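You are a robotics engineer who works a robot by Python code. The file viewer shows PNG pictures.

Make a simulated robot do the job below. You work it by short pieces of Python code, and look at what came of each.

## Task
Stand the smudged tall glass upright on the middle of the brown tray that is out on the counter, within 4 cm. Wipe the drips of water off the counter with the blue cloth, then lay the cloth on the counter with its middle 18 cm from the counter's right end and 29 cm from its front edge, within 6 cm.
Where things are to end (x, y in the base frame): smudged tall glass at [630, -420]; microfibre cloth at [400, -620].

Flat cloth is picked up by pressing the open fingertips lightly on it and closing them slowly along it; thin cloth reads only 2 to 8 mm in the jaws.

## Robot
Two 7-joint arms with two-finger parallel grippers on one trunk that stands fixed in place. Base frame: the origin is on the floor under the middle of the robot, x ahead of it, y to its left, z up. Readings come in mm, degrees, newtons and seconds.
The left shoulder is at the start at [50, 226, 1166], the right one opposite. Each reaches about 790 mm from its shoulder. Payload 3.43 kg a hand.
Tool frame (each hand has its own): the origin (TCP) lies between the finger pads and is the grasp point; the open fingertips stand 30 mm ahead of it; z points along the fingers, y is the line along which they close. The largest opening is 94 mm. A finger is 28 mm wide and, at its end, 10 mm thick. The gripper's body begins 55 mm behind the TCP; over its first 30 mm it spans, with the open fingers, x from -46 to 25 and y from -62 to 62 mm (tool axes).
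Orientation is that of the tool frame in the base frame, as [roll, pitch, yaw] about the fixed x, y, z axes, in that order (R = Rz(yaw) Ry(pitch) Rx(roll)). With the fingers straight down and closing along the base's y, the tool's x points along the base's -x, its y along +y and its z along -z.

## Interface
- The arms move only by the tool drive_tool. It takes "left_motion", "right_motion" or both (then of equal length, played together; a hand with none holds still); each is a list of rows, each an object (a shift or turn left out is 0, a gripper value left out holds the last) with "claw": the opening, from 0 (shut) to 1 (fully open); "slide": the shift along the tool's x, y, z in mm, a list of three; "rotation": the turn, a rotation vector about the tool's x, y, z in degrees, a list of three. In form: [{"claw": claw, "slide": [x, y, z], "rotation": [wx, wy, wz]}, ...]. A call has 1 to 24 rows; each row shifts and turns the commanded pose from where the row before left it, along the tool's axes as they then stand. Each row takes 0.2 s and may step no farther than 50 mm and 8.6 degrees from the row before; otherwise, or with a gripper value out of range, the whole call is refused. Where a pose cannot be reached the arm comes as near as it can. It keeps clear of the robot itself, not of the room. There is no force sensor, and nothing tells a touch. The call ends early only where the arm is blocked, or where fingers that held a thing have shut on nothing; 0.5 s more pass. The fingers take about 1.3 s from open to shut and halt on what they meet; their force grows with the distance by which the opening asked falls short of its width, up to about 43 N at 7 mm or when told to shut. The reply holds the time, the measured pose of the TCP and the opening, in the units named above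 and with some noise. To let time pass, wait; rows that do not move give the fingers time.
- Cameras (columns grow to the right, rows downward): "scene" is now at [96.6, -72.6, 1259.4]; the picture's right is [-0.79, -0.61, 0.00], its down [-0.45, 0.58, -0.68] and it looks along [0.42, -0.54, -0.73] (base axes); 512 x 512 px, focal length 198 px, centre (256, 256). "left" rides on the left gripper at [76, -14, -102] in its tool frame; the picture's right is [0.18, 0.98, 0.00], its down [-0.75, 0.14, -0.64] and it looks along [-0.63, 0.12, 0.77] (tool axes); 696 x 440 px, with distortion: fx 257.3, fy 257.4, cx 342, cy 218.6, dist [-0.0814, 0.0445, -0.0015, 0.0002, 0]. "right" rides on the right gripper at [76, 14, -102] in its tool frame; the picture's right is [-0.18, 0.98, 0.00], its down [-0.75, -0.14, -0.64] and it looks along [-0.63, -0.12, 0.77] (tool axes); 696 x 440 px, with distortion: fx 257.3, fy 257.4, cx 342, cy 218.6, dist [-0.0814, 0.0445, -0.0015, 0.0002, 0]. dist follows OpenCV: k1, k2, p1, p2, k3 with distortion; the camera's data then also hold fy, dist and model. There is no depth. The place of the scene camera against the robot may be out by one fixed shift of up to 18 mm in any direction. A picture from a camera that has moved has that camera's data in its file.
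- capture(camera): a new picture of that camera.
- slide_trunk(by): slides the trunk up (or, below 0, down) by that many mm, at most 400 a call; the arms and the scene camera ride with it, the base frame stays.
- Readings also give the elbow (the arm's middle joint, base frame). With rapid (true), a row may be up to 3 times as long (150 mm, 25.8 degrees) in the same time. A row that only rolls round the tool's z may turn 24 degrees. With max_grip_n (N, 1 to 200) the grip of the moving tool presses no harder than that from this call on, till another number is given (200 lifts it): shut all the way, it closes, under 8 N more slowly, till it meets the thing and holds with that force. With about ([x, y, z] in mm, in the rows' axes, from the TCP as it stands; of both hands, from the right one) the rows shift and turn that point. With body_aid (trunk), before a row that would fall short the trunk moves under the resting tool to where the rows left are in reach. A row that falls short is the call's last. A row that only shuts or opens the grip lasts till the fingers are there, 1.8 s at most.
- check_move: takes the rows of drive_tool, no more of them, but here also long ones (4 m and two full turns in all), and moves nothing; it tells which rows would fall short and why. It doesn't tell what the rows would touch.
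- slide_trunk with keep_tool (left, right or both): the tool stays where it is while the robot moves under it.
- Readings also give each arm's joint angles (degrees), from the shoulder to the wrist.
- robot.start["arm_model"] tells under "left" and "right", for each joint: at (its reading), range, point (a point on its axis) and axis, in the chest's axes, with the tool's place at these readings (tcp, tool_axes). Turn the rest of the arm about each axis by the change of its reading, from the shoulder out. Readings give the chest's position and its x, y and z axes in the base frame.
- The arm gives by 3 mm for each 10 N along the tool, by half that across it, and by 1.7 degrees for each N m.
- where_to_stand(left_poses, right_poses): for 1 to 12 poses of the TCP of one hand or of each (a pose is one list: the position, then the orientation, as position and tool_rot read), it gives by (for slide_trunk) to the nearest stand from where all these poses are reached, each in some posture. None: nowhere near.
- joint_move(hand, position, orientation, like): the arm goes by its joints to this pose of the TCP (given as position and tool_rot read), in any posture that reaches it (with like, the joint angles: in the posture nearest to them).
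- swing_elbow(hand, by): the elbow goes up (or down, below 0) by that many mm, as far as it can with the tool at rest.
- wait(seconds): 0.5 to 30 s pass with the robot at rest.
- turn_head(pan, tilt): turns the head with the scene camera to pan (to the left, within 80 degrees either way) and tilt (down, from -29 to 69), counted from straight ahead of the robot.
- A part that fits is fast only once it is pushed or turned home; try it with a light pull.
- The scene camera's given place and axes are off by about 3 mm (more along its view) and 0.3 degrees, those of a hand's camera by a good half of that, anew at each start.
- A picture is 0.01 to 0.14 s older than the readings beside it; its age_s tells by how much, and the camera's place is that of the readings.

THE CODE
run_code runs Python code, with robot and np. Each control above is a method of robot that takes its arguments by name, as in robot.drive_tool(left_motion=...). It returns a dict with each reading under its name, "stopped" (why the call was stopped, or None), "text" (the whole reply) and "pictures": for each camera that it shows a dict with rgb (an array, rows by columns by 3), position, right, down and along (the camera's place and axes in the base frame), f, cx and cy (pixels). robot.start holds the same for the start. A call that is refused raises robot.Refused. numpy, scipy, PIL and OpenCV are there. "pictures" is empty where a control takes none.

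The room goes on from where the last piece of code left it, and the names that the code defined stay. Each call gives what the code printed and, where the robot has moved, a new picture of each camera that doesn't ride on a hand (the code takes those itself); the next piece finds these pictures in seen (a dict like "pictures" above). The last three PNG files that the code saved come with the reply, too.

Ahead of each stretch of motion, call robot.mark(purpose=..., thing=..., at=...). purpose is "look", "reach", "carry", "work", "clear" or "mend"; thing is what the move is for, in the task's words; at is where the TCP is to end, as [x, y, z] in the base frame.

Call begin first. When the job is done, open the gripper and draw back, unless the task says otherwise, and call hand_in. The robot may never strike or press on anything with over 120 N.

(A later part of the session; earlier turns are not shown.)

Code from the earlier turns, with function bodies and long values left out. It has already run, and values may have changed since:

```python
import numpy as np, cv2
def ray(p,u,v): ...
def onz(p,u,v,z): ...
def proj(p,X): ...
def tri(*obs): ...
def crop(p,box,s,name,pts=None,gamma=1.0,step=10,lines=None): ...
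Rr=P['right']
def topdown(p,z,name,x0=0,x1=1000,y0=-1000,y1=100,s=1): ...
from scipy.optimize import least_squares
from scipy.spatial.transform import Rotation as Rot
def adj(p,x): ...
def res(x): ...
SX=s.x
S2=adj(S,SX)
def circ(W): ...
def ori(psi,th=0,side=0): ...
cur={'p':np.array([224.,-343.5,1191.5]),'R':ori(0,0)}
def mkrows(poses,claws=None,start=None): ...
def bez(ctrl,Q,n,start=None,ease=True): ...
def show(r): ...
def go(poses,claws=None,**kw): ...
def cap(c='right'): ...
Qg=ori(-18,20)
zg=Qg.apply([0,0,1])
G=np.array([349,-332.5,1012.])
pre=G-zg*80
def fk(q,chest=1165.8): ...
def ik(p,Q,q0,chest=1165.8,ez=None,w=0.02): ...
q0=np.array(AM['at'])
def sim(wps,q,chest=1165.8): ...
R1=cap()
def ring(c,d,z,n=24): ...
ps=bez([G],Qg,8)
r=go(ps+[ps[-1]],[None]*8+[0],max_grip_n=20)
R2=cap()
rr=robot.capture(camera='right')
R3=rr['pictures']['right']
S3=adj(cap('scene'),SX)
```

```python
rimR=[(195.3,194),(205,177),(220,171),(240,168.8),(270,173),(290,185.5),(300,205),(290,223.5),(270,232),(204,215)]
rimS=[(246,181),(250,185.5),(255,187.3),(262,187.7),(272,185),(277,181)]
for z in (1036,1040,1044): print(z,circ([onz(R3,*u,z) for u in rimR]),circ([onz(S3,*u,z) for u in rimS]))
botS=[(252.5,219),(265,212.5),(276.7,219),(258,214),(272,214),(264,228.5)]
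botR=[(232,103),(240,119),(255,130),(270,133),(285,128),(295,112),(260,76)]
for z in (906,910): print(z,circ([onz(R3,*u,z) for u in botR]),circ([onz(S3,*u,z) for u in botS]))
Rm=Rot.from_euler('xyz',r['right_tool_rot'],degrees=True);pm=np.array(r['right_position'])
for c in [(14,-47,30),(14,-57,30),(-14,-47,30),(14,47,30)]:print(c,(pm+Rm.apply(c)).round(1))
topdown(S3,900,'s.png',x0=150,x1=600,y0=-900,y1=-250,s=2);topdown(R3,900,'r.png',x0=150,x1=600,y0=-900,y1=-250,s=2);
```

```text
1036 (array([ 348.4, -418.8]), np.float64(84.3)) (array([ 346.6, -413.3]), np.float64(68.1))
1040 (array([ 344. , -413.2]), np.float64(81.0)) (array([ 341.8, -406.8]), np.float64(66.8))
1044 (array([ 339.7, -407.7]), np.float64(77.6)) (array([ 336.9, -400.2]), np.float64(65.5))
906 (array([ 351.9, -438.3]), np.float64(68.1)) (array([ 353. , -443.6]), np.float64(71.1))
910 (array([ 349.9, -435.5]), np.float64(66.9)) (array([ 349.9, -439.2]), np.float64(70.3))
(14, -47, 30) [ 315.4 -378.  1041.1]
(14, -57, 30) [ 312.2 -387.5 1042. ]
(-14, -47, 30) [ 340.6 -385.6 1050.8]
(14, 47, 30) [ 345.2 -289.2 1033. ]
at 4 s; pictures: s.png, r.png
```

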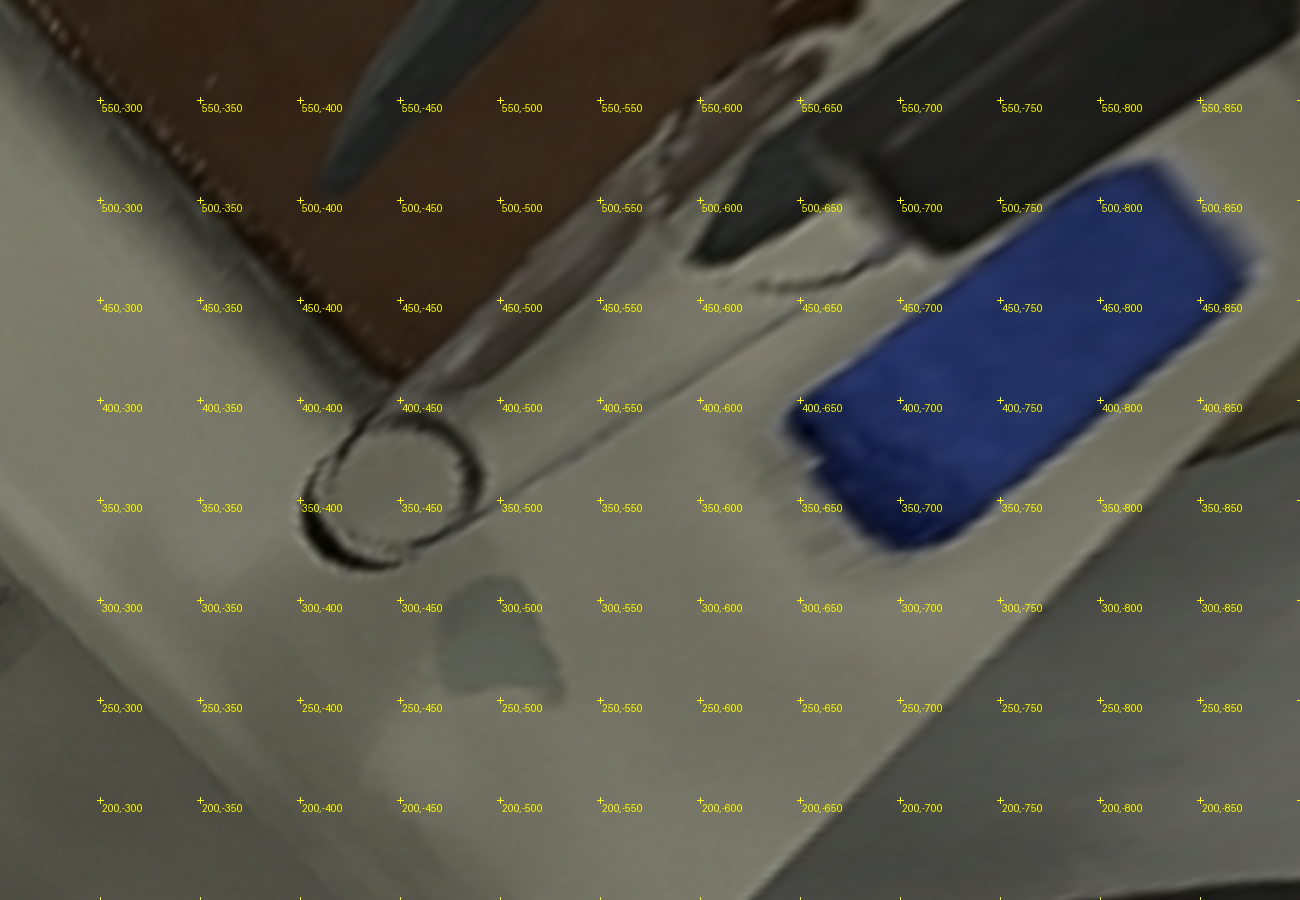

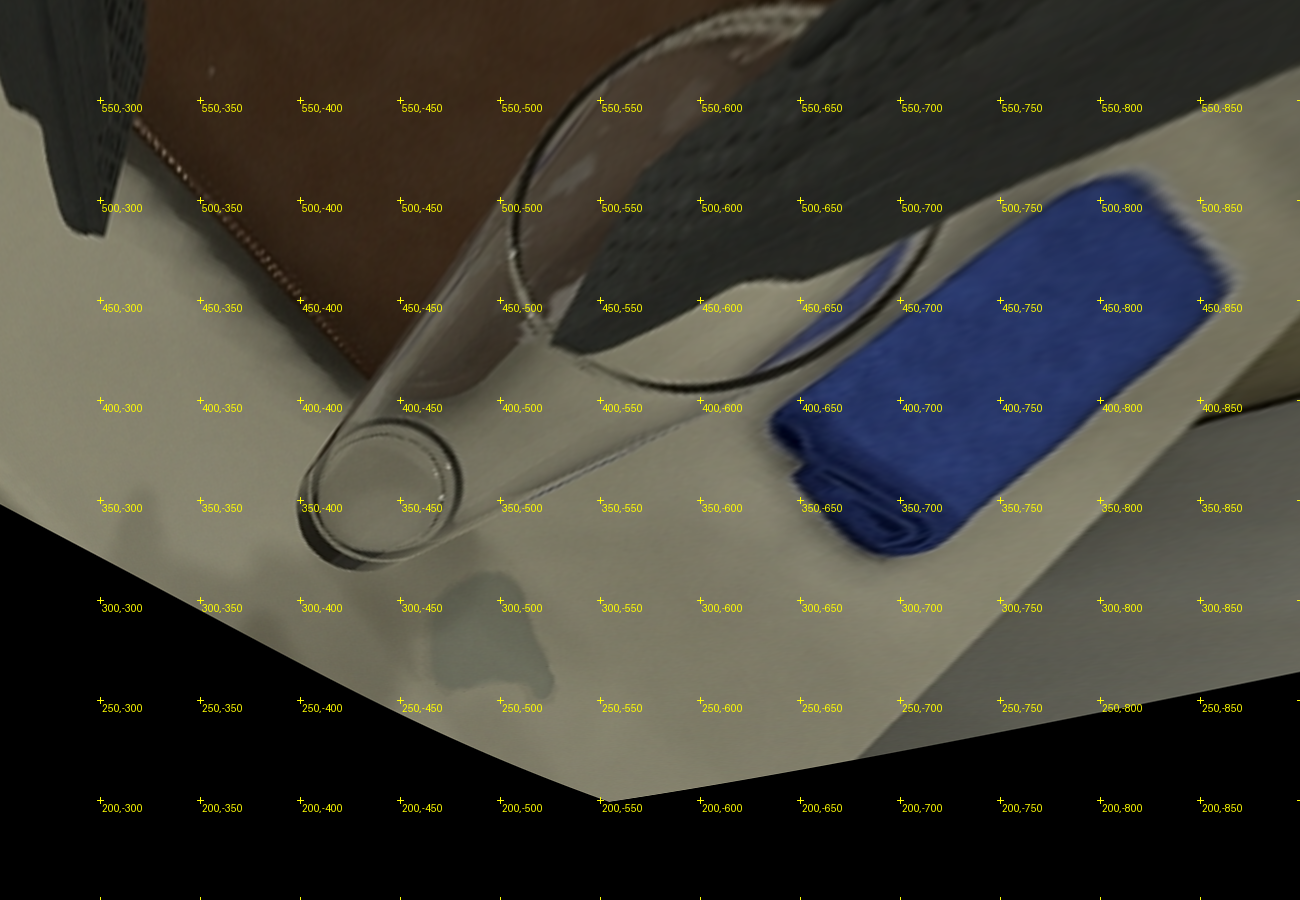

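```python
def gpose(x):
    R=Rot.from_rotvec([x[2],x[3],0],degrees=True);t=np.hypot(x[2],x[3])
    return R,np.array([x[0],x[1],900+30.5*np.sin(np.radians(t))])
def gring(x,d,h,n=360):
    R,o=gpose(x);return R.apply(np.array(ring([0,0],d,h,n)))+o
def dist(p,W,obs):
    uv=proj(p,W);return [np.min(np.linalg.norm(uv-o,axis=1)) for o in obs]
baseR=[(240,74),(250,67.5),(260,66.3),(275,69.5),(288,80)]
baseS=[(255,228.5),(259,231.3),(264,232.2),(270,231),(275,227.5)]
def gres(x):
    return np.r_[dist(R3,gring(x,70.3,140),rimR),dist(S3,gring(x,70.3,140),rimS),dist(R3,gring(x,63,0),baseR),dist(S3,gring(x,63,0),baseS)]
s=least_squares(gres,[349,-433,-11,-4],diff_step=1e-3);print(s.x,s.fun.round(1));gx=s.x
R_,o_=gpose(gx);print('top',R_.apply([0,0,140])+o_,'tilt',np.hypot(*gx[2:]))
b=gring(gx,62,0);piv=b[b[:,2].argmin()];print('pivot',piv)
rim=gring(gx,70.3,140);tip=pm+Rm.apply([14,-50,30]);c=rim[np.linalg.norm(rim-tip,axis=1).argmin()];print('tip',tip,'rim',c)
print('rim point when upright',piv+R_.inv().apply(c-piv),'centre upright',piv+R_.inv().apply(o_-piv))
crop(R3,(100,20,460,280),4,'r.png',step=20,gamma=.8,pts=proj(R3,np.r_[gring(gx,70.3,140,30),gring(gx,63,0,30)]))
crop(S3,(185,130,330,260),8,'s.png',gamma=.7,pts=proj(S3,np.r_[gring(gx,70.3,140,30),gring(gx,63,0,30)]))
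```

```text
[ 344.58737559 -430.25781603   -9.01479858   -1.70380064] [0.1 1.  0.3 0.4 0.8 0.1 0.3 0.5 1.1 0.8 0.1 0.6 0.9 1.1 1.1 0.6 0.7 0.2
 0.3 0.8 0.4 0.6 0.5 0.5 0.4 0.1]
top [ 340.44197272 -408.32451531 1043.07198718] tilt 9.174395355258394
pivot [ 338.74594265 -400.21703344  899.92034653]
tip [ 314.46446099 -380.87076441 1041.36586235] rim [ 316.09452815 -383.40901763 1038.38771365]
rim point when upright [ 320.24377979 -405.36268215 1039.92034653] centre upright [ 344.66102151 -430.64747613  899.92034653]
at 4 s; pictures: r.png, s.png
```

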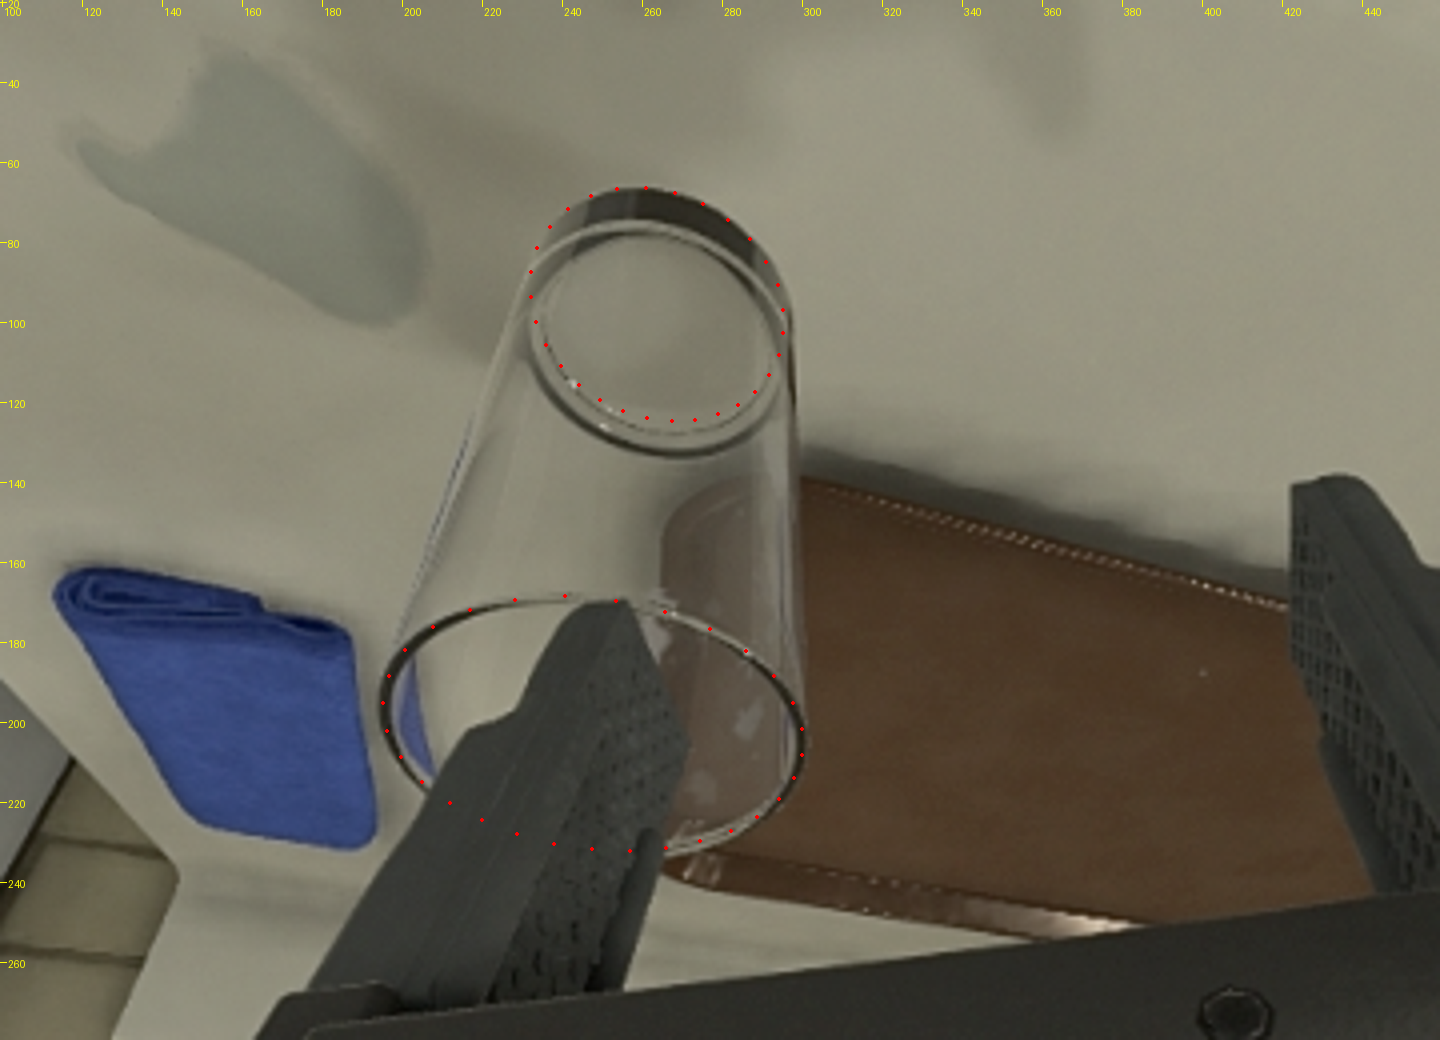

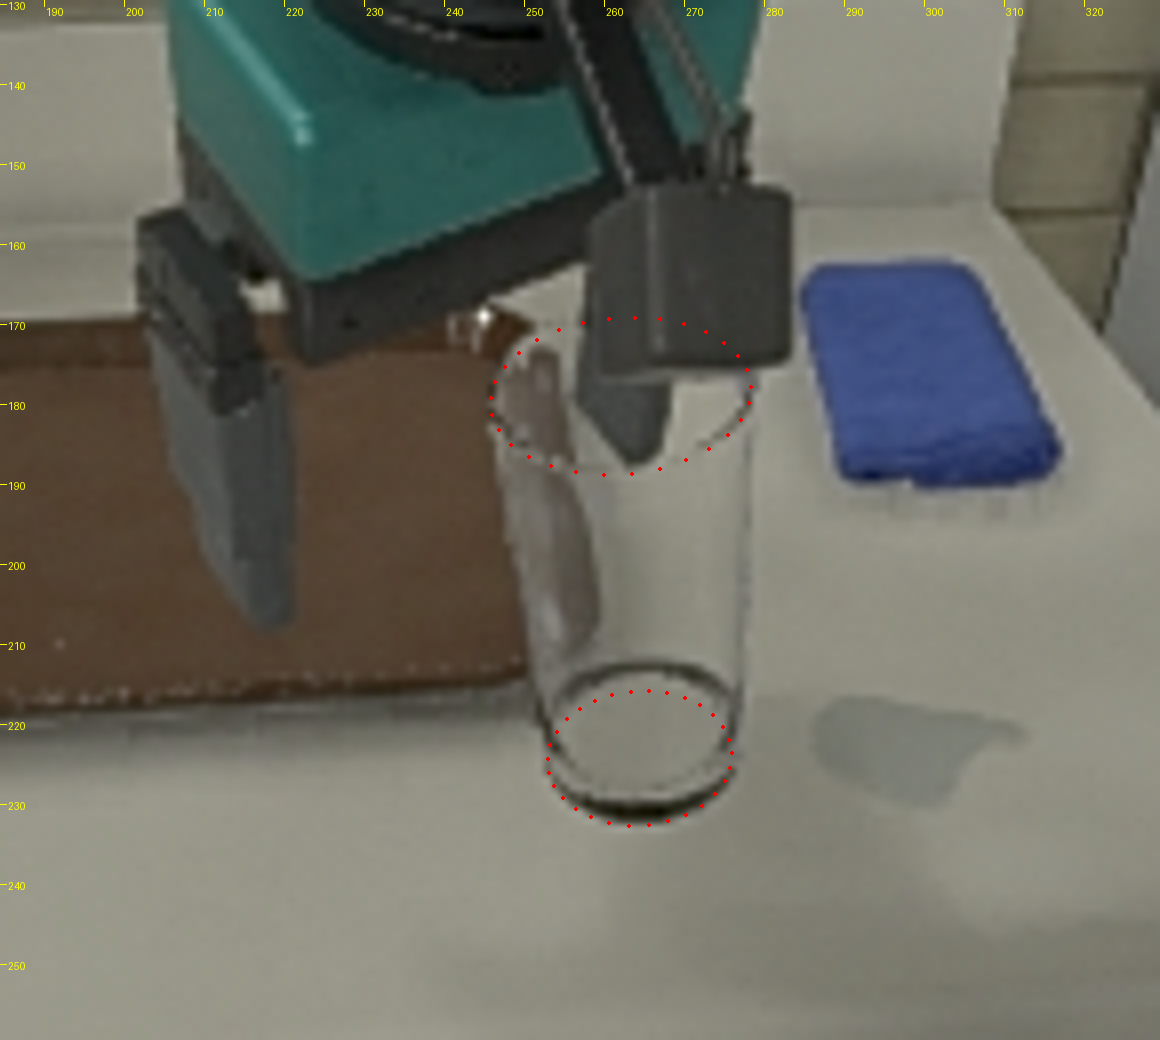

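```python
def sync(r):
    cur['p']=np.array(r['right_position'],float);cur['R']=Rot.from_euler('xyz',r['right_tool_rot'],degrees=True)
def go(poses,claws=None,**kw):
    r=robot.drive_tool(right_motion=mkrows(poses,claws),**kw)
    cur['p'],cur['R']=np.array(poses[-1][0],float),poses[-1][1]
    show(r);print('cmd',cur['p'].round(1),cur['R'].as_euler('xyz',degrees=True).round(1))
    if r['stopped']:sync(r)
    return r
sync(r)
G=np.array([345,-431,1012.]);pre=G-zg*98
robot.mark(purpose='mend',thing='smudged tall glass',at=[float(a) for a in pre])
p0=cur['p'].copy();Q0=cur['R']
ps=[(p0+np.array([3.6,-20,4])*a,Q0) for a in (.12,.32,.55,.78,1)]
p1=ps[-1][0];ps+=[(p1+[0,-1,6],Q0),(p1+[-1,-2,16],Q0)]
p2=ps[-1][0]
ps+=bez([p2+[-2,-3,18],pre+[0,0,4],pre],Qg,6,start=ps[-1])
r=go(ps)
R4=cap();S4=adj(cap('scene'),SX)
crop(R4,(0,0,696,440),2,'r.png',step=40,gamma=.8)
crop(R4,(240,10,460,240),5,'r2.png',pts=proj(R4,ring(G,70.3,1040)+ring(G,63,900)),gamma=.8)
```

```text
{'stopped': None, 't': 7.1, 'right_position': [313.4, -420.8, 1101.5], 'right_tool_rot': [178.6, 20.4, 161.7], 'right_grip_width': 94.0, 'right_joint angles': [45.2, 116.9, -31.5, 129.6, -77.7, 74.4, -137.6], 'right_elbow': [-32.8, -499.2, 1267.7], "right joints allow a turn about the tool's z of": [320.0, -30.0], 'chest position': [-0.2, 0.9, 1165.2]}
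cmd [ 313.1 -420.6 1104.1] [-180.   20.  162.]
at 7 s; pictures: scene, r.png, r2.png
```

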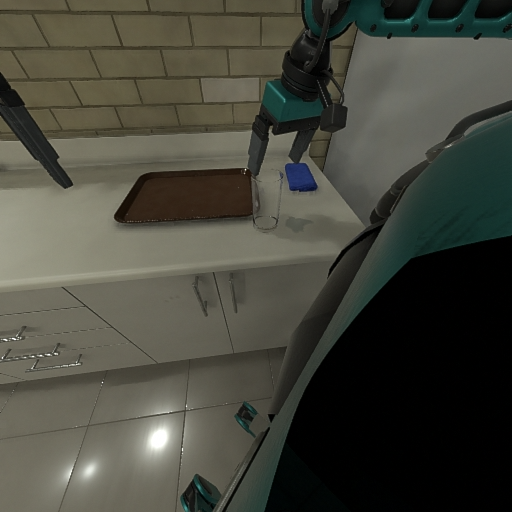

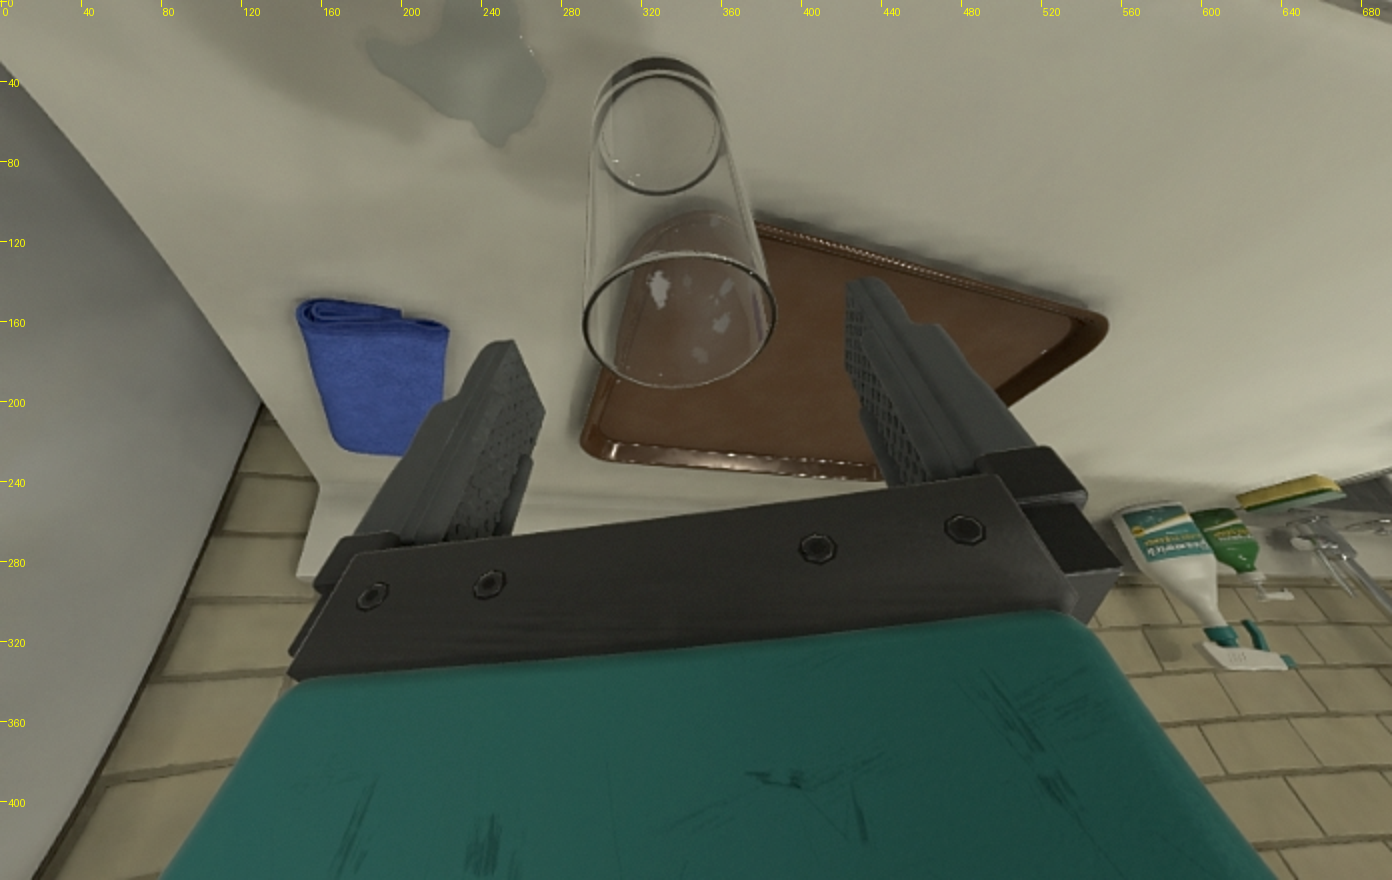

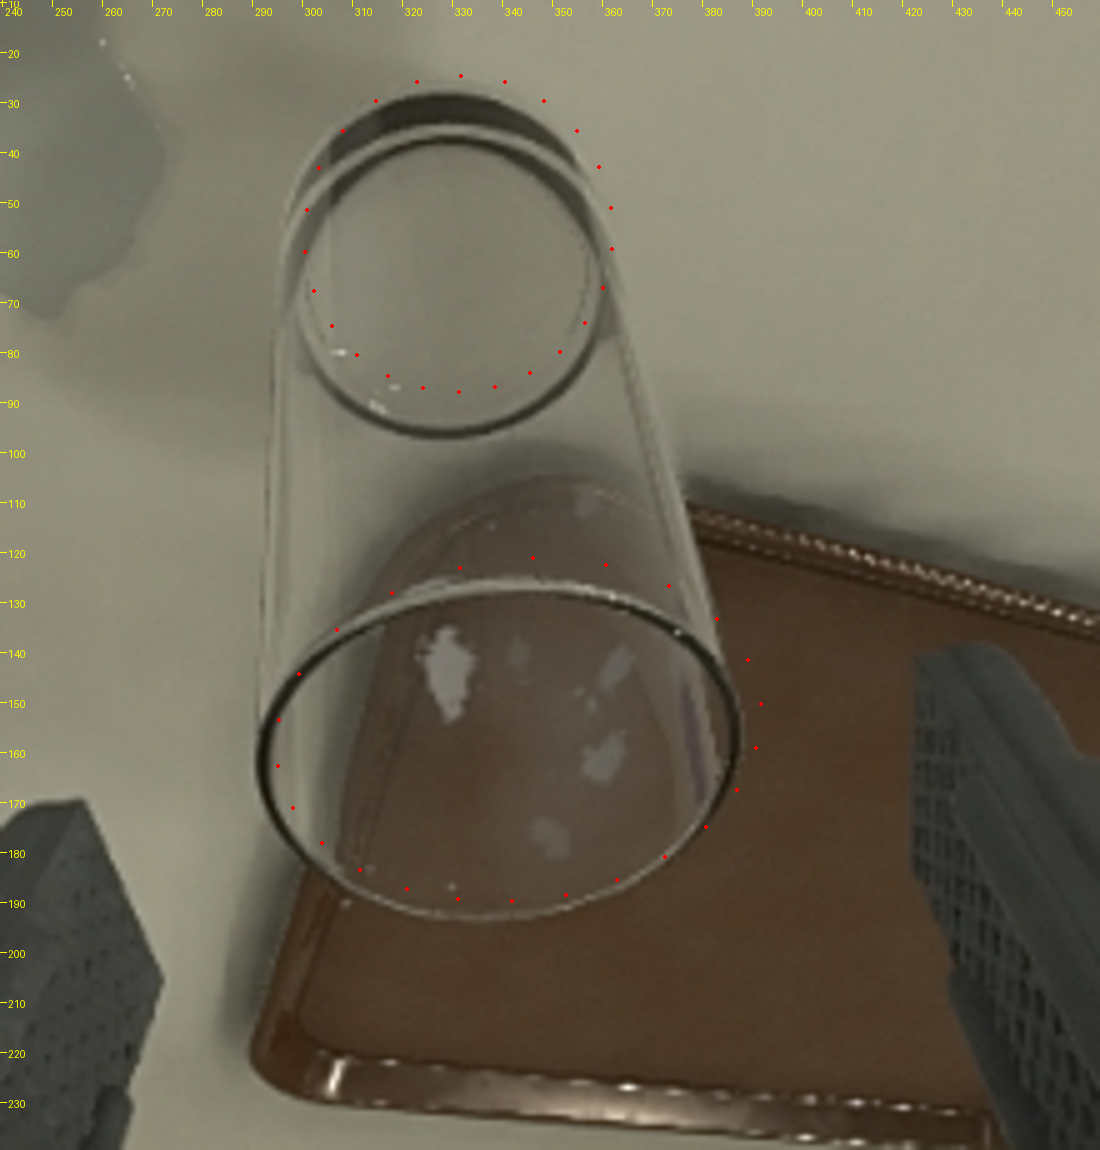

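```python
rimR=[(291.5,161),(300,143),(320,129.5),(345,125.7),(370,132.5),(387.3,155),(378,177),(360,188.5),(335,193),(305,185)]
for z in (1038,1040,1042): print(z,circ([onz(R4,*u,z) for u in rimR]))
print(circ([onz(R4,*u,900) for u in [(298,48),(305,38),(315,30.5),(329,27.8),(343,31),(353,39.5),(359,51)]]))
# wall corner: vertical line
def darkline(p,rows,ufun,w=8):
    g=p['rgb'].astype(float).sum(2);out=[]
    for v in rows:
        u0=int(ufun(v));seg=g[v,u0-w:u0+w];out.append((u0-w+seg.argmin(),v))
    return out
obs=[(Rr,darkline(Rr,range(206,270,4),lambda v:np.interp(v,[200,266],[114,36]))),
(R1,darkline(R1,range(208,380,6),lambda v:np.interp(v,[203,318,425],[123,72,0]))),
(R4,darkline(R4,range(208,400,6),lambda v:np.interp(v,[201,320,438],[131,86,17]))),
(R3,darkline(R3,range(214,360,6),lambda v:np.interp(v,[209,308,393],[119,65,0]))),
(S2,[(332,128),(321.7,172)])]
A=[];b=[]
for p,uvs in obs:
    an=[np.arctan2(*ray(p,*u)[1][1::-1]) for u in uvs];a=np.median(an);print(np.degrees(a).round(2),np.degrees(np.std(an)).round(2),p['position'])
    n=np.array([-np.sin(a),np.cos(a)]);A.append(n);b.append(n@p['position'][:2])
c=np.linalg.lstsq(np.array(A),np.array(b),rcond=None)[0];print(c,np.array(A)@c-b,(-470-c.sum())/1.414)
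print('baseboard', onz(Rr,255,7,0),onz(Rr,257,0,0))
print([onz(Rr,*u,900).round() for u in [(136,0),(127,100),(114,200),(108.5,255)]])
print(r['text'])
```

```text
1038 (array([ 349.1, -436.3]), np.float64(72.0))
1040 (array([ 347.1, -435.4]), np.float64(71.0))
1042 (array([ 345. , -434.5]), np.float64(69.9))
(array([ 347.3, -436. ]), np.float64(66.9))
-67.92 0.02 [ 147.3 -328.4 1294.1]
-73.4 0.04 [ 205.8 -271.4 1213.2]
-71.75 0.06 [ 214.9 -376.5 1169.9]
-75.36 0.09 [ 238.3 -277.9 1137.4]
-70.42 0.06 [  96.63242119  -74.23396632 1244.29023258]
[  435.19853511 -1036.35872774] [ 0.65149541  1.29635772  2.60708551 -1.15450661 -3.40164651] 92.75826918561398
baseboard [  75.65496729 -665.36678905    0.        ] [  57.39329233 -649.28964415    0.        ]
[array([  96., -567.,  900.]), array([ 190., -660.,  900.]), array([ 345., -818.,  900.]), array([ 483., -953.,  900.])]
t: 7.1
left_position: [405.7, -58.6, 1163.2]
left_tool_rot: [179.9, 0.0, -179.9]
left_grip_width: 93.8
left_joint angles: [108.7, 1.7, -77.8, 77.2, 106.0, -105.9, 79.8]
left_elbow: [336.3, 214.0, 1267.0]
right_position: [313.4, -420.8, 1101.5]
right_tool_rot: [178.6, 20.4, 161.7]
right_grip_width: 94.0
right_joint angles: [45.2, 116.9, -31.5, 129.6, -77.7, 74.4, -137.6]
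right_elbow: [-32.8, -499.2, 1267.7]
right joints allow a turn about the tool's z of: [320.0, -30.0]
trunk travel left (down, up): [-194.0, 72.0]
chest position: [-0.2, 0.9, 1165.2]
chest axes: [[1.0, 0.0, 0.0], [0.0, 1.0, 0.0], [0.0, 0.0, 1.0]]
head pan, tilt: [-52.1, 46.9]
at 7 s; pictures: none, as the robot has not moved
```

```python
def simp(poses,q,chest=1165.2,every=False):
    for i,(a,b) in enumerate(poses):
        q,e=ik(a,b,q,chest);pts=fk(q,chest)[2]
        if every or i==len(poses)-1:print(np.round(a),q.round(),round(e,1),'elbow',pts[3].round(),'wall',round((601+pts[3,0]+pts[3,1])/1.414))
    return q
qa=np.array([0.5, 116.3, 10.2, 138.0, -85.8, 74.4, -109.8])
simp(ps,qa)
simp(bez([[303.5,-317.7,1143.6]],Qg,8,start=(np.array([224.,-343.5,1191.5]),ori(0,0))),q0)
qn=np.array(r['right_joint angles']);a,Rk,pts=fk(qn,1165.2);print(a,Rot.from_matrix(Rk).as_euler('xyz',degrees=True),pts[3])
sync(r)
G=np.array([347,-435.5,1012.])
for h in(-18,-28):
    print(h);simp(bez([G],ori(h,20),6),qn,every=True)
crop(S4,(256,0,512,256),4,'s.png',gamma=.7,step=20)
```

```text
[ 313. -421. 1104.] [  41.  119.  -28.  129.  -77.   74. -137.] 0.0 elbow [ -27. -497. 1281.] wall 55
[ 304. -318. 1144.] [  16.  112.   16.  137.  -70.   87. -114.] 0.0 elbow [  36. -505. 1285.] wall 93
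[ 313.51549199 -421.05012037 1100.96028312] [178.68771271  20.40635637 161.77334386] [ -28.87978817 -501.324013   1267.57832808]
-18
[ 316. -422. 1093.] [  45.  116.  -32.  130.  -79.   73. -137.] 0.0 elbow [ -26. -503. 1266.] wall 51
[ 322. -425. 1077.] [  43.  115.  -34.  130.  -82.   71. -136.] 0.0 elbow [ -19. -506. 1263.] wall 54
[ 330. -428. 1057.] [  41.  113.  -37.  129.  -86.   69. -135.] 0.0 elbow [  -9. -510. 1258.] wall 58
[ 338. -432. 1036.] [  39.  111.  -38.  128.  -90.   67. -134.] 0.0 elbow [ 1.000e+00 -5.140e+02  1.251e+03] wall 62
[ 344. -434. 1020.] [  37.  109.  -40.  127.  -93.   66. -133.] 0.0 elbow [   9. -517. 1244.] wall 66
[ 347. -436. 1012.] [  37.  108.  -40.  127.  -94.   65. -133.] 0.0 elbow [  14. -519. 1240.] wall 68
-28
[ 316. -422. 1093.] [  44.  116.  -32.  130.  -79.   74. -136.] 0.0 elbow [ -25. -503. 1267.] wall 52
[ 322. -425. 1077.] [  42.  115.  -33.  130.  -83.   72. -133.] 0.0 elbow [ -17. -506. 1264.] wall 55
[ 330. -428. 1057.] [  40.  113.  -35.  130.  -87.   71. -129.] 0.0 elbow [  -5. -510. 1258.] wall 60
[ 338. -432. 1036.] [  37.  110.  -36.  129.  -92.   70. -125.] 0.0 elbow [   7. -515. 1249.] wall 66
[ 344. -434. 1020.] [  35.  108.  -36.  128.  -96.   70. -122.] 0.0 elbow [  17. -519. 1240.] wall 70
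[ 347. -436. 1012.] [  34.  106.  -37.  128.  -98.   70. -120.] 0.0 elbow [  22. -521. 1235.] wall 73
at 7 s; pictures: s.png
```

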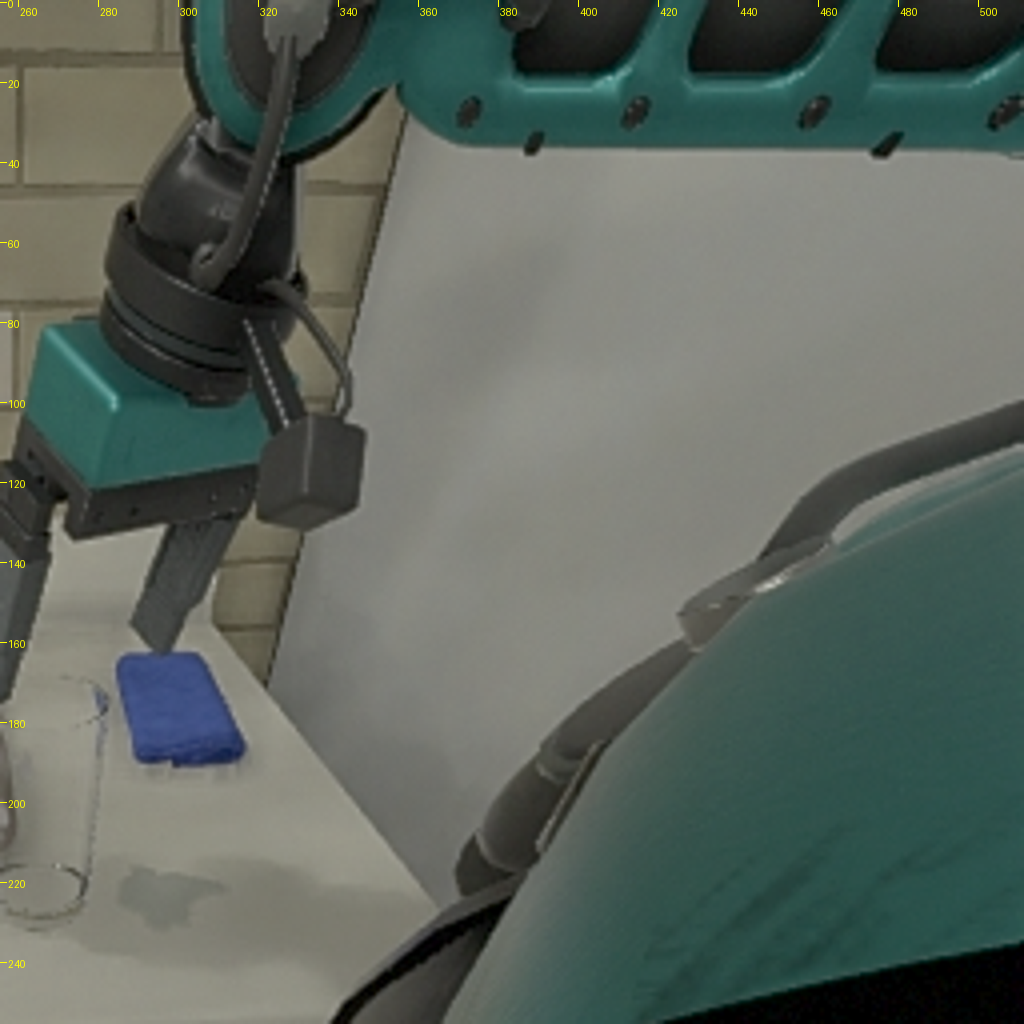

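```python
Qg=ori(-20,20);zg=Qg.apply([0,0,1])
robot.mark(purpose='reach',thing='smudged tall glass',at=[float(a) for a in G])
r=go(bez([G-zg*75,G-zg*50,G],Qg,7))
R5=cap();S5=adj(cap('scene'),SX)
crop(R5,(0,0,696,440),2,'r.png',step=40,gamma=.8,pts=proj(R5,ring(G,70.3,1040)+ring(G,65,900)))
crop(S5,(200,110,345,260),7,'s.png',gamma=.7)
```

```text
{'stopped': None, 't': 8.9, 'right_position': [347.1, -435.5, 1010.9], 'right_tool_rot': [179.8, 19.8, 159.9], 'right_grip_width': 94.0, 'right_joint angles': [35.7, 107.9, -39.5, 126.9, -94.7, 65.8, -130.5], 'right_elbow': [14.7, -516.9, 1242.3], "right joints allow a turn about the tool's z of": [300.0, -40.0], 'chest position': [-0.1, 0.9, 1165.2]}
cmd [ 347.  -435.5 1012. ] [180.  20. 160.]
at 9 s; pictures: scene, r.png, s.png
```

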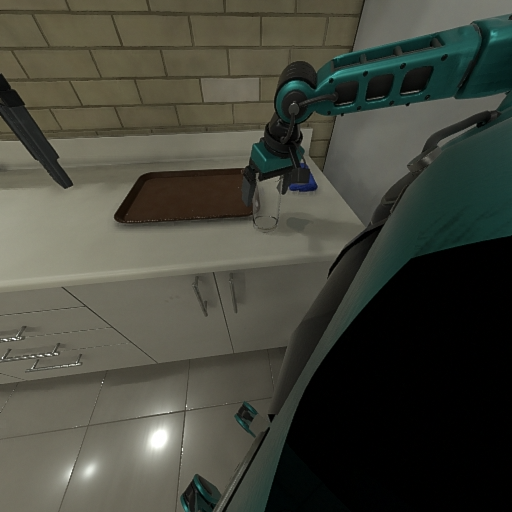

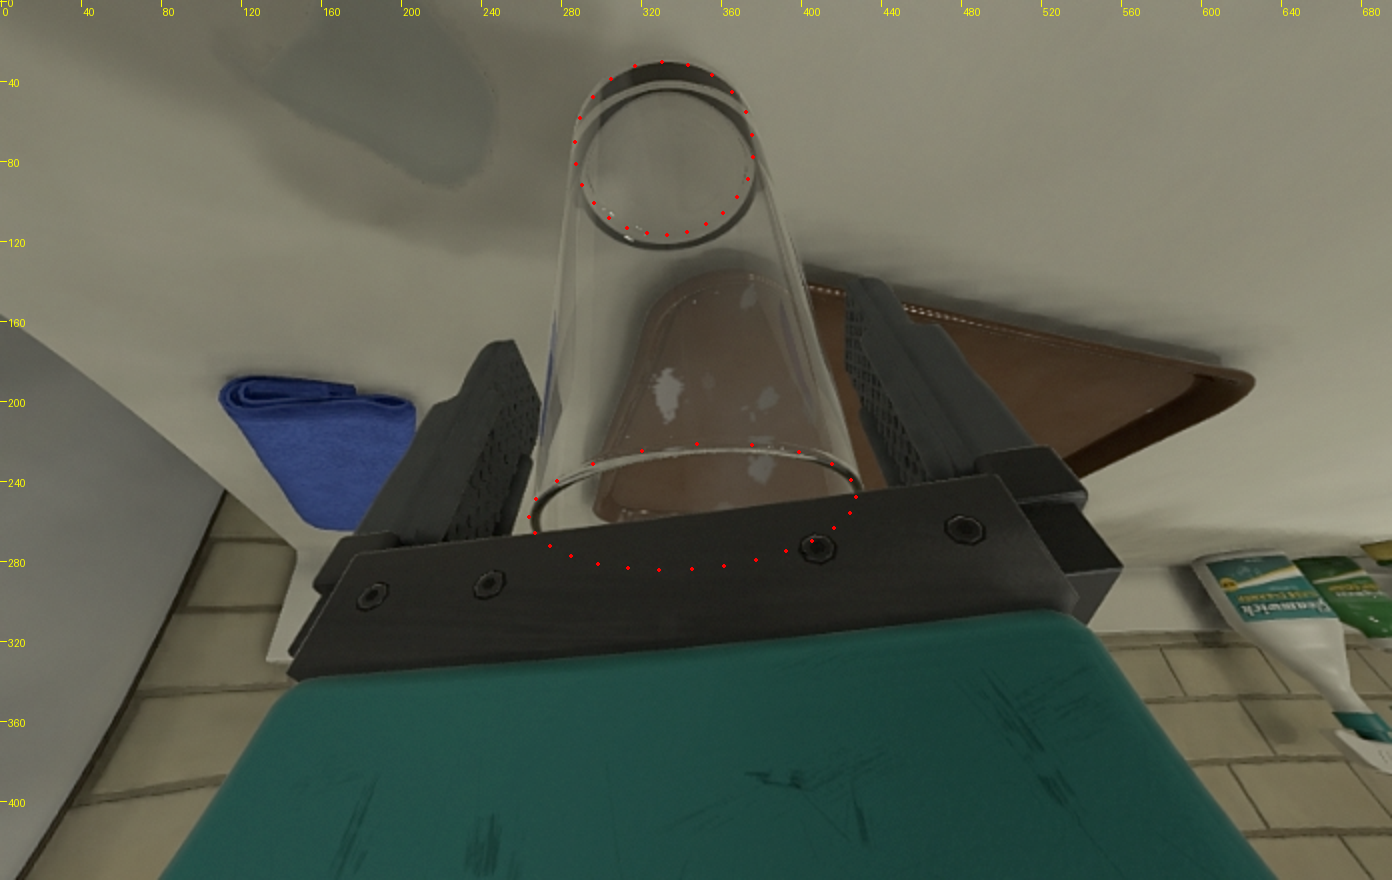

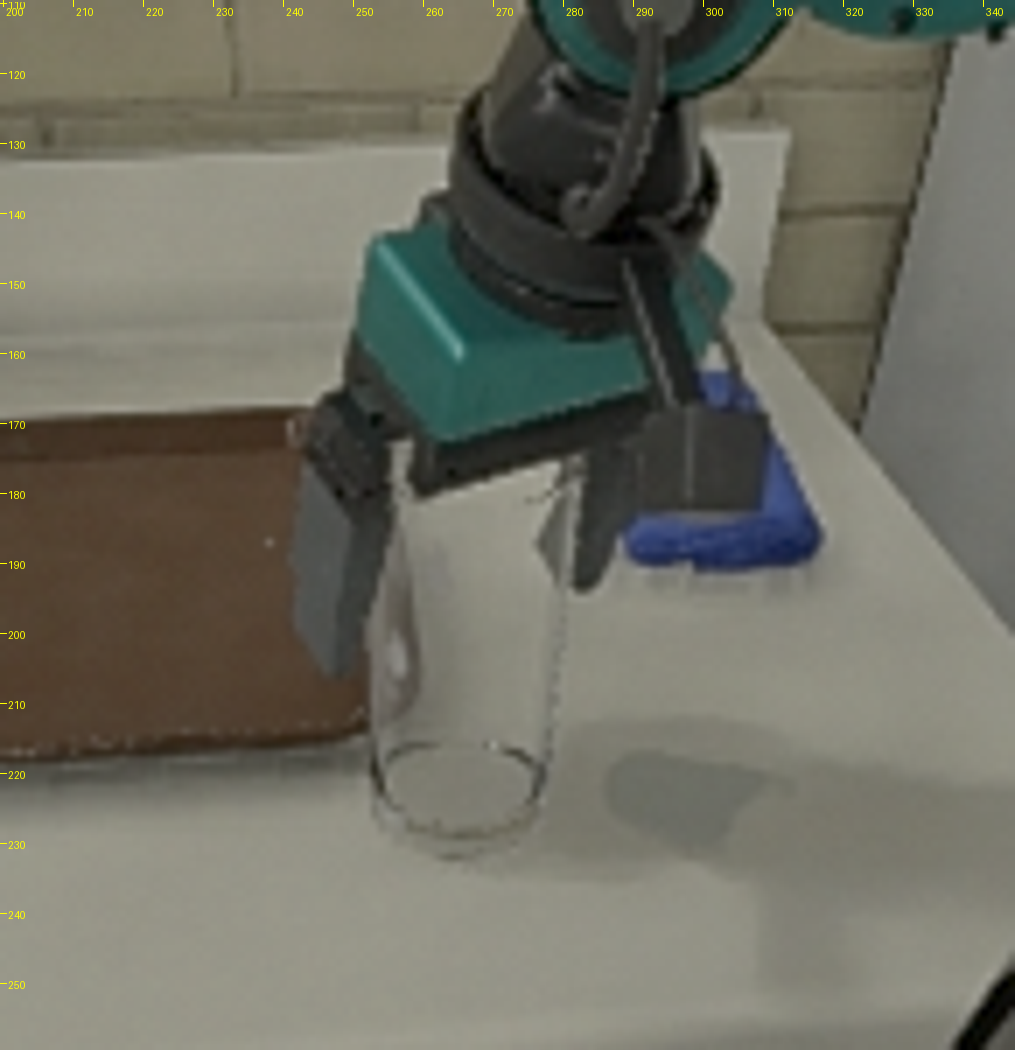

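```python
r=go([(cur['p'],cur['R'])],[0],max_grip_n=20)
R6=cap()
crop(R6,(0,0,696,440),2,'r.png',step=40,gamma=.8,pts=proj(R6,ring(G,70.3,1040)+ring(G,65,900)))
Qt=ori(-16,20);T=np.array([627,-419,1016.])
up=[(G+[0,0,8],Qg),(G+[0,0,24],Qg),(G+[4,0,44],Qg)]
ps=up+bez([G+[15,0,80],T+[0,0,85],T+[0,0,18]],Qt,12,start=up[-1])
print([p[0].round() for p in ps])
print(robot.check_move(right_motion=mkrows(ps+[(T,Qt)]))['text'])
simp(ps,np.array(r['right_joint angles']),every=True);
```

```text
{'stopped': None, 't': 10.5, 'right_position': [347.1, -435.5, 1011.5], 'right_tool_rot': [179.9, 19.9, 159.9], 'right_grip_width': 74.4, 'right_joint angles': [35.7, 107.9, -39.3, 127.0, -94.8, 66.0, -130.3], 'right_elbow': [14.7, -516.9, 1242.3], "right joints allow a turn about the tool's z of": [300.0, -40.0], 'chest position': [-0.3, 1.1, 1165.2]}
cmd [ 347.  -435.5 1012. ] [180.  20. 160.]
[array([ 347., -436., 1020.]), array([ 347., -436., 1036.]), array([ 351., -436., 1056.]), array([ 357., -435., 1064.]), array([ 373., -434., 1071.]), array([ 397., -433., 1077.]), array([ 426., -431., 1081.]), array([ 460., -429., 1083.]), array([ 495., -427., 1084.]), array([ 531., -425., 1081.]), array([ 564., -423., 1076.]), array([ 592., -421., 1068.]), array([ 614., -420., 1057.]), array([ 625., -419., 1044.]), array([ 627., -419., 1034.])]
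every row is in reach
[ 347. -436. 1020.] [  36.  108.  -38.  127.  -94.   67. -131.] 0.0 elbow [  14. -518. 1241.] wall 68
[ 347. -436. 1036.] [  37.  108.  -36.  126.  -91.   70. -132.] 0.0 elbow [  12. -518. 1243.] wall 67
[ 351. -436. 1056.] [  37.  107.  -31.  125.  -89.   74. -133.] 0.0 elbow [  15. -519. 1239.] wall 69
[ 357. -435. 1064.] [  37.  105.  -28.  123.  -89.   77. -133.] 0.0 elbow [  22. -521. 1232.] wall 72
[ 373. -434. 1071.] [  35.   98.  -23.  120.  -92.   84. -134.] 0.0 elbow [  44. -527. 1205.] wall 83
[ 397. -433. 1077.] [  42.   86.  -22.  116.  -99.   96. -135.] 0.0 elbow [  84. -528. 1155.] wall 111
[ 426. -431. 1081.] [  50.   76.  -25.  110. -105.  103. -138.] 0.0 elbow [ 125. -518. 1125.] wall 147
[ 460. -429. 1083.] [  57.   68.  -29.  103. -111.  106. -141.] 0.0 elbow [ 163. -503. 1112.] wall 184
[ 495. -427. 1084.] [  62.   61.  -33.   95. -116.  107. -145.] 0.0 elbow [ 196. -487. 1107.] wall 219
[ 531. -425. 1081.] [  67.   55.  -36.   86. -120.  106. -149.] 0.0 elbow [ 224. -469. 1108.] wall 252
[ 564. -423. 1076.] [  71.   50.  -39.   77. -124.  103. -152.] 0.0 elbow [ 248. -450. 1112.] wall 282
[ 592. -421. 1068.] [  73.   45.  -41.   68. -127.  100. -156.] 0.0 elbow [ 268. -433. 1116.] wall 308
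[ 614. -420. 1057.] [  75.   42.  -42.   61. -128.   97. -159.] 0.0 elbow [ 281. -418. 1119.] wall 328
[ 625. -419. 1044.] [  75.   40.  -43.   57. -129.   94. -160.] 0.0 elbow [ 287. -410. 1117.] wall 338
[ 627. -419. 1034.] [  74.   40.  -43.   56. -129.   93. -160.] 0.0 elbow [ 287. -410. 1113.] wall 338
at 11 s; pictures: scene, r.png
```

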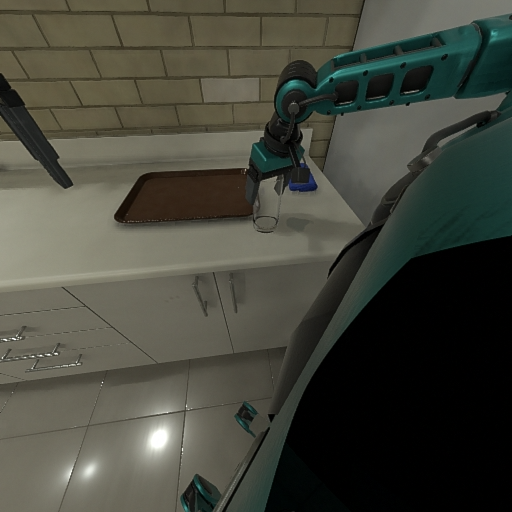

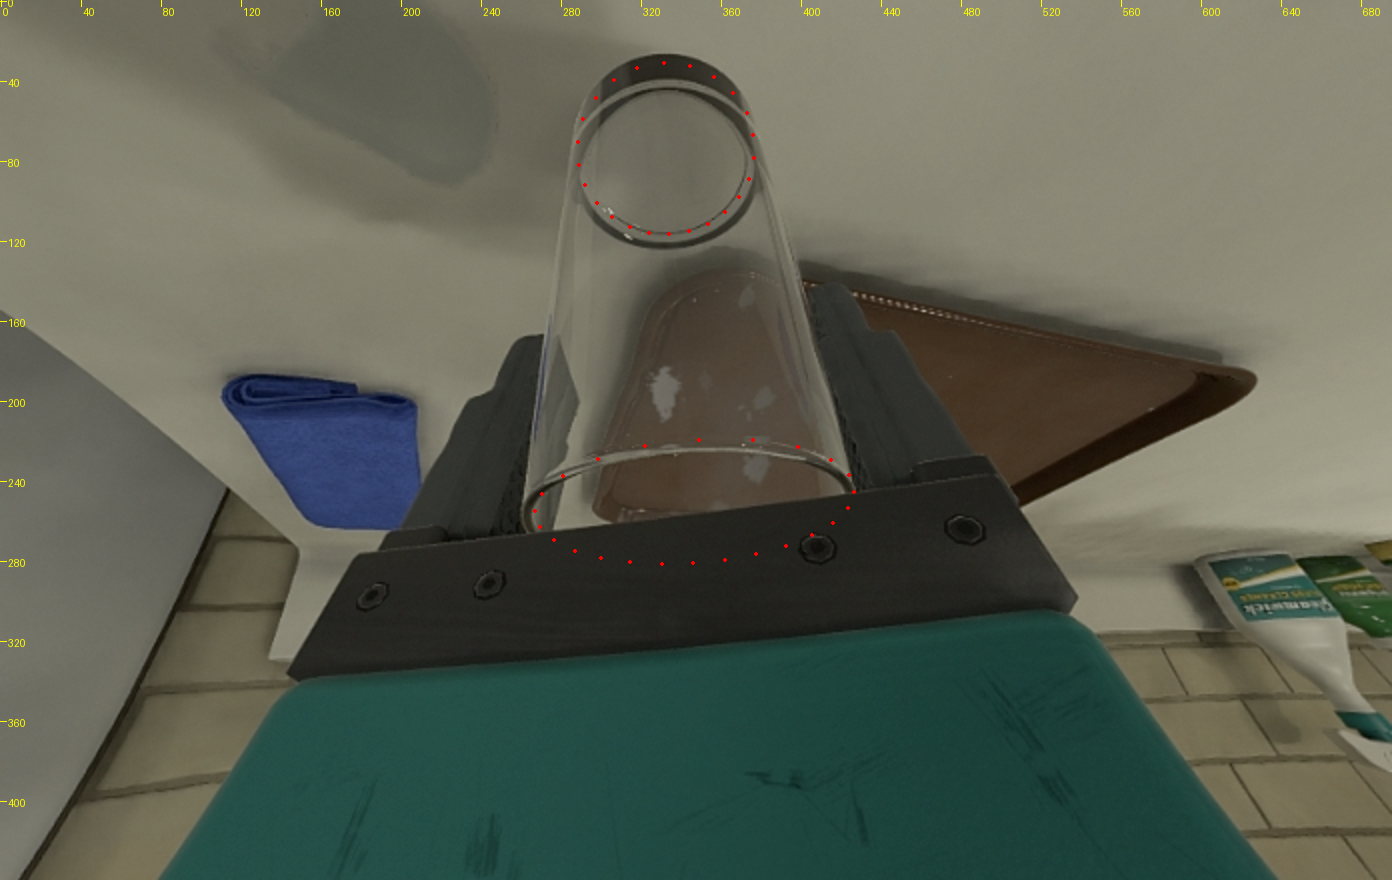

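```python
robot.mark(purpose='carry',thing='smudged tall glass',at=[float(a) for a in T])
r=go(ps)
R7=cap();S7=adj(cap('scene'),SX)
pp=np.array(r['right_position']);dz=pp[2]-1011.5
crop(R7,(0,0,696,440),2,'r.png',step=40,gamma=.7,pts=proj(R7,ring(pp,70.3,1040+dz)+ring(pp,65,900+dz)))
crop(S7,(105,100,270,235),7,'s.png',gamma=.7,pts=proj(S7,ring(pp,70.3,1040+dz)+ring(pp,65,900+dz)))
```

```text
{'stopped': None, 't': 13.9, 'right_position': [627.2, -416.4, 1032.7], 'right_tool_rot': [-179.9, 20.0, 163.9], 'right_grip_width': 73.8, 'right_joint angles': [76.0, 41.1, -48.8, 56.6, -125.5, 91.1, -158.4], 'right_elbow': [284.5, -413.7, 1122.1], "right joints allow a turn about the tool's z of": [340.0, -10.0], 'chest position': [0.3, -1.7, 1168.9]}
cmd [ 627. -419. 1034.] [180.  20. 164.]
at 14 s; pictures: scene, r.png, s.png
```

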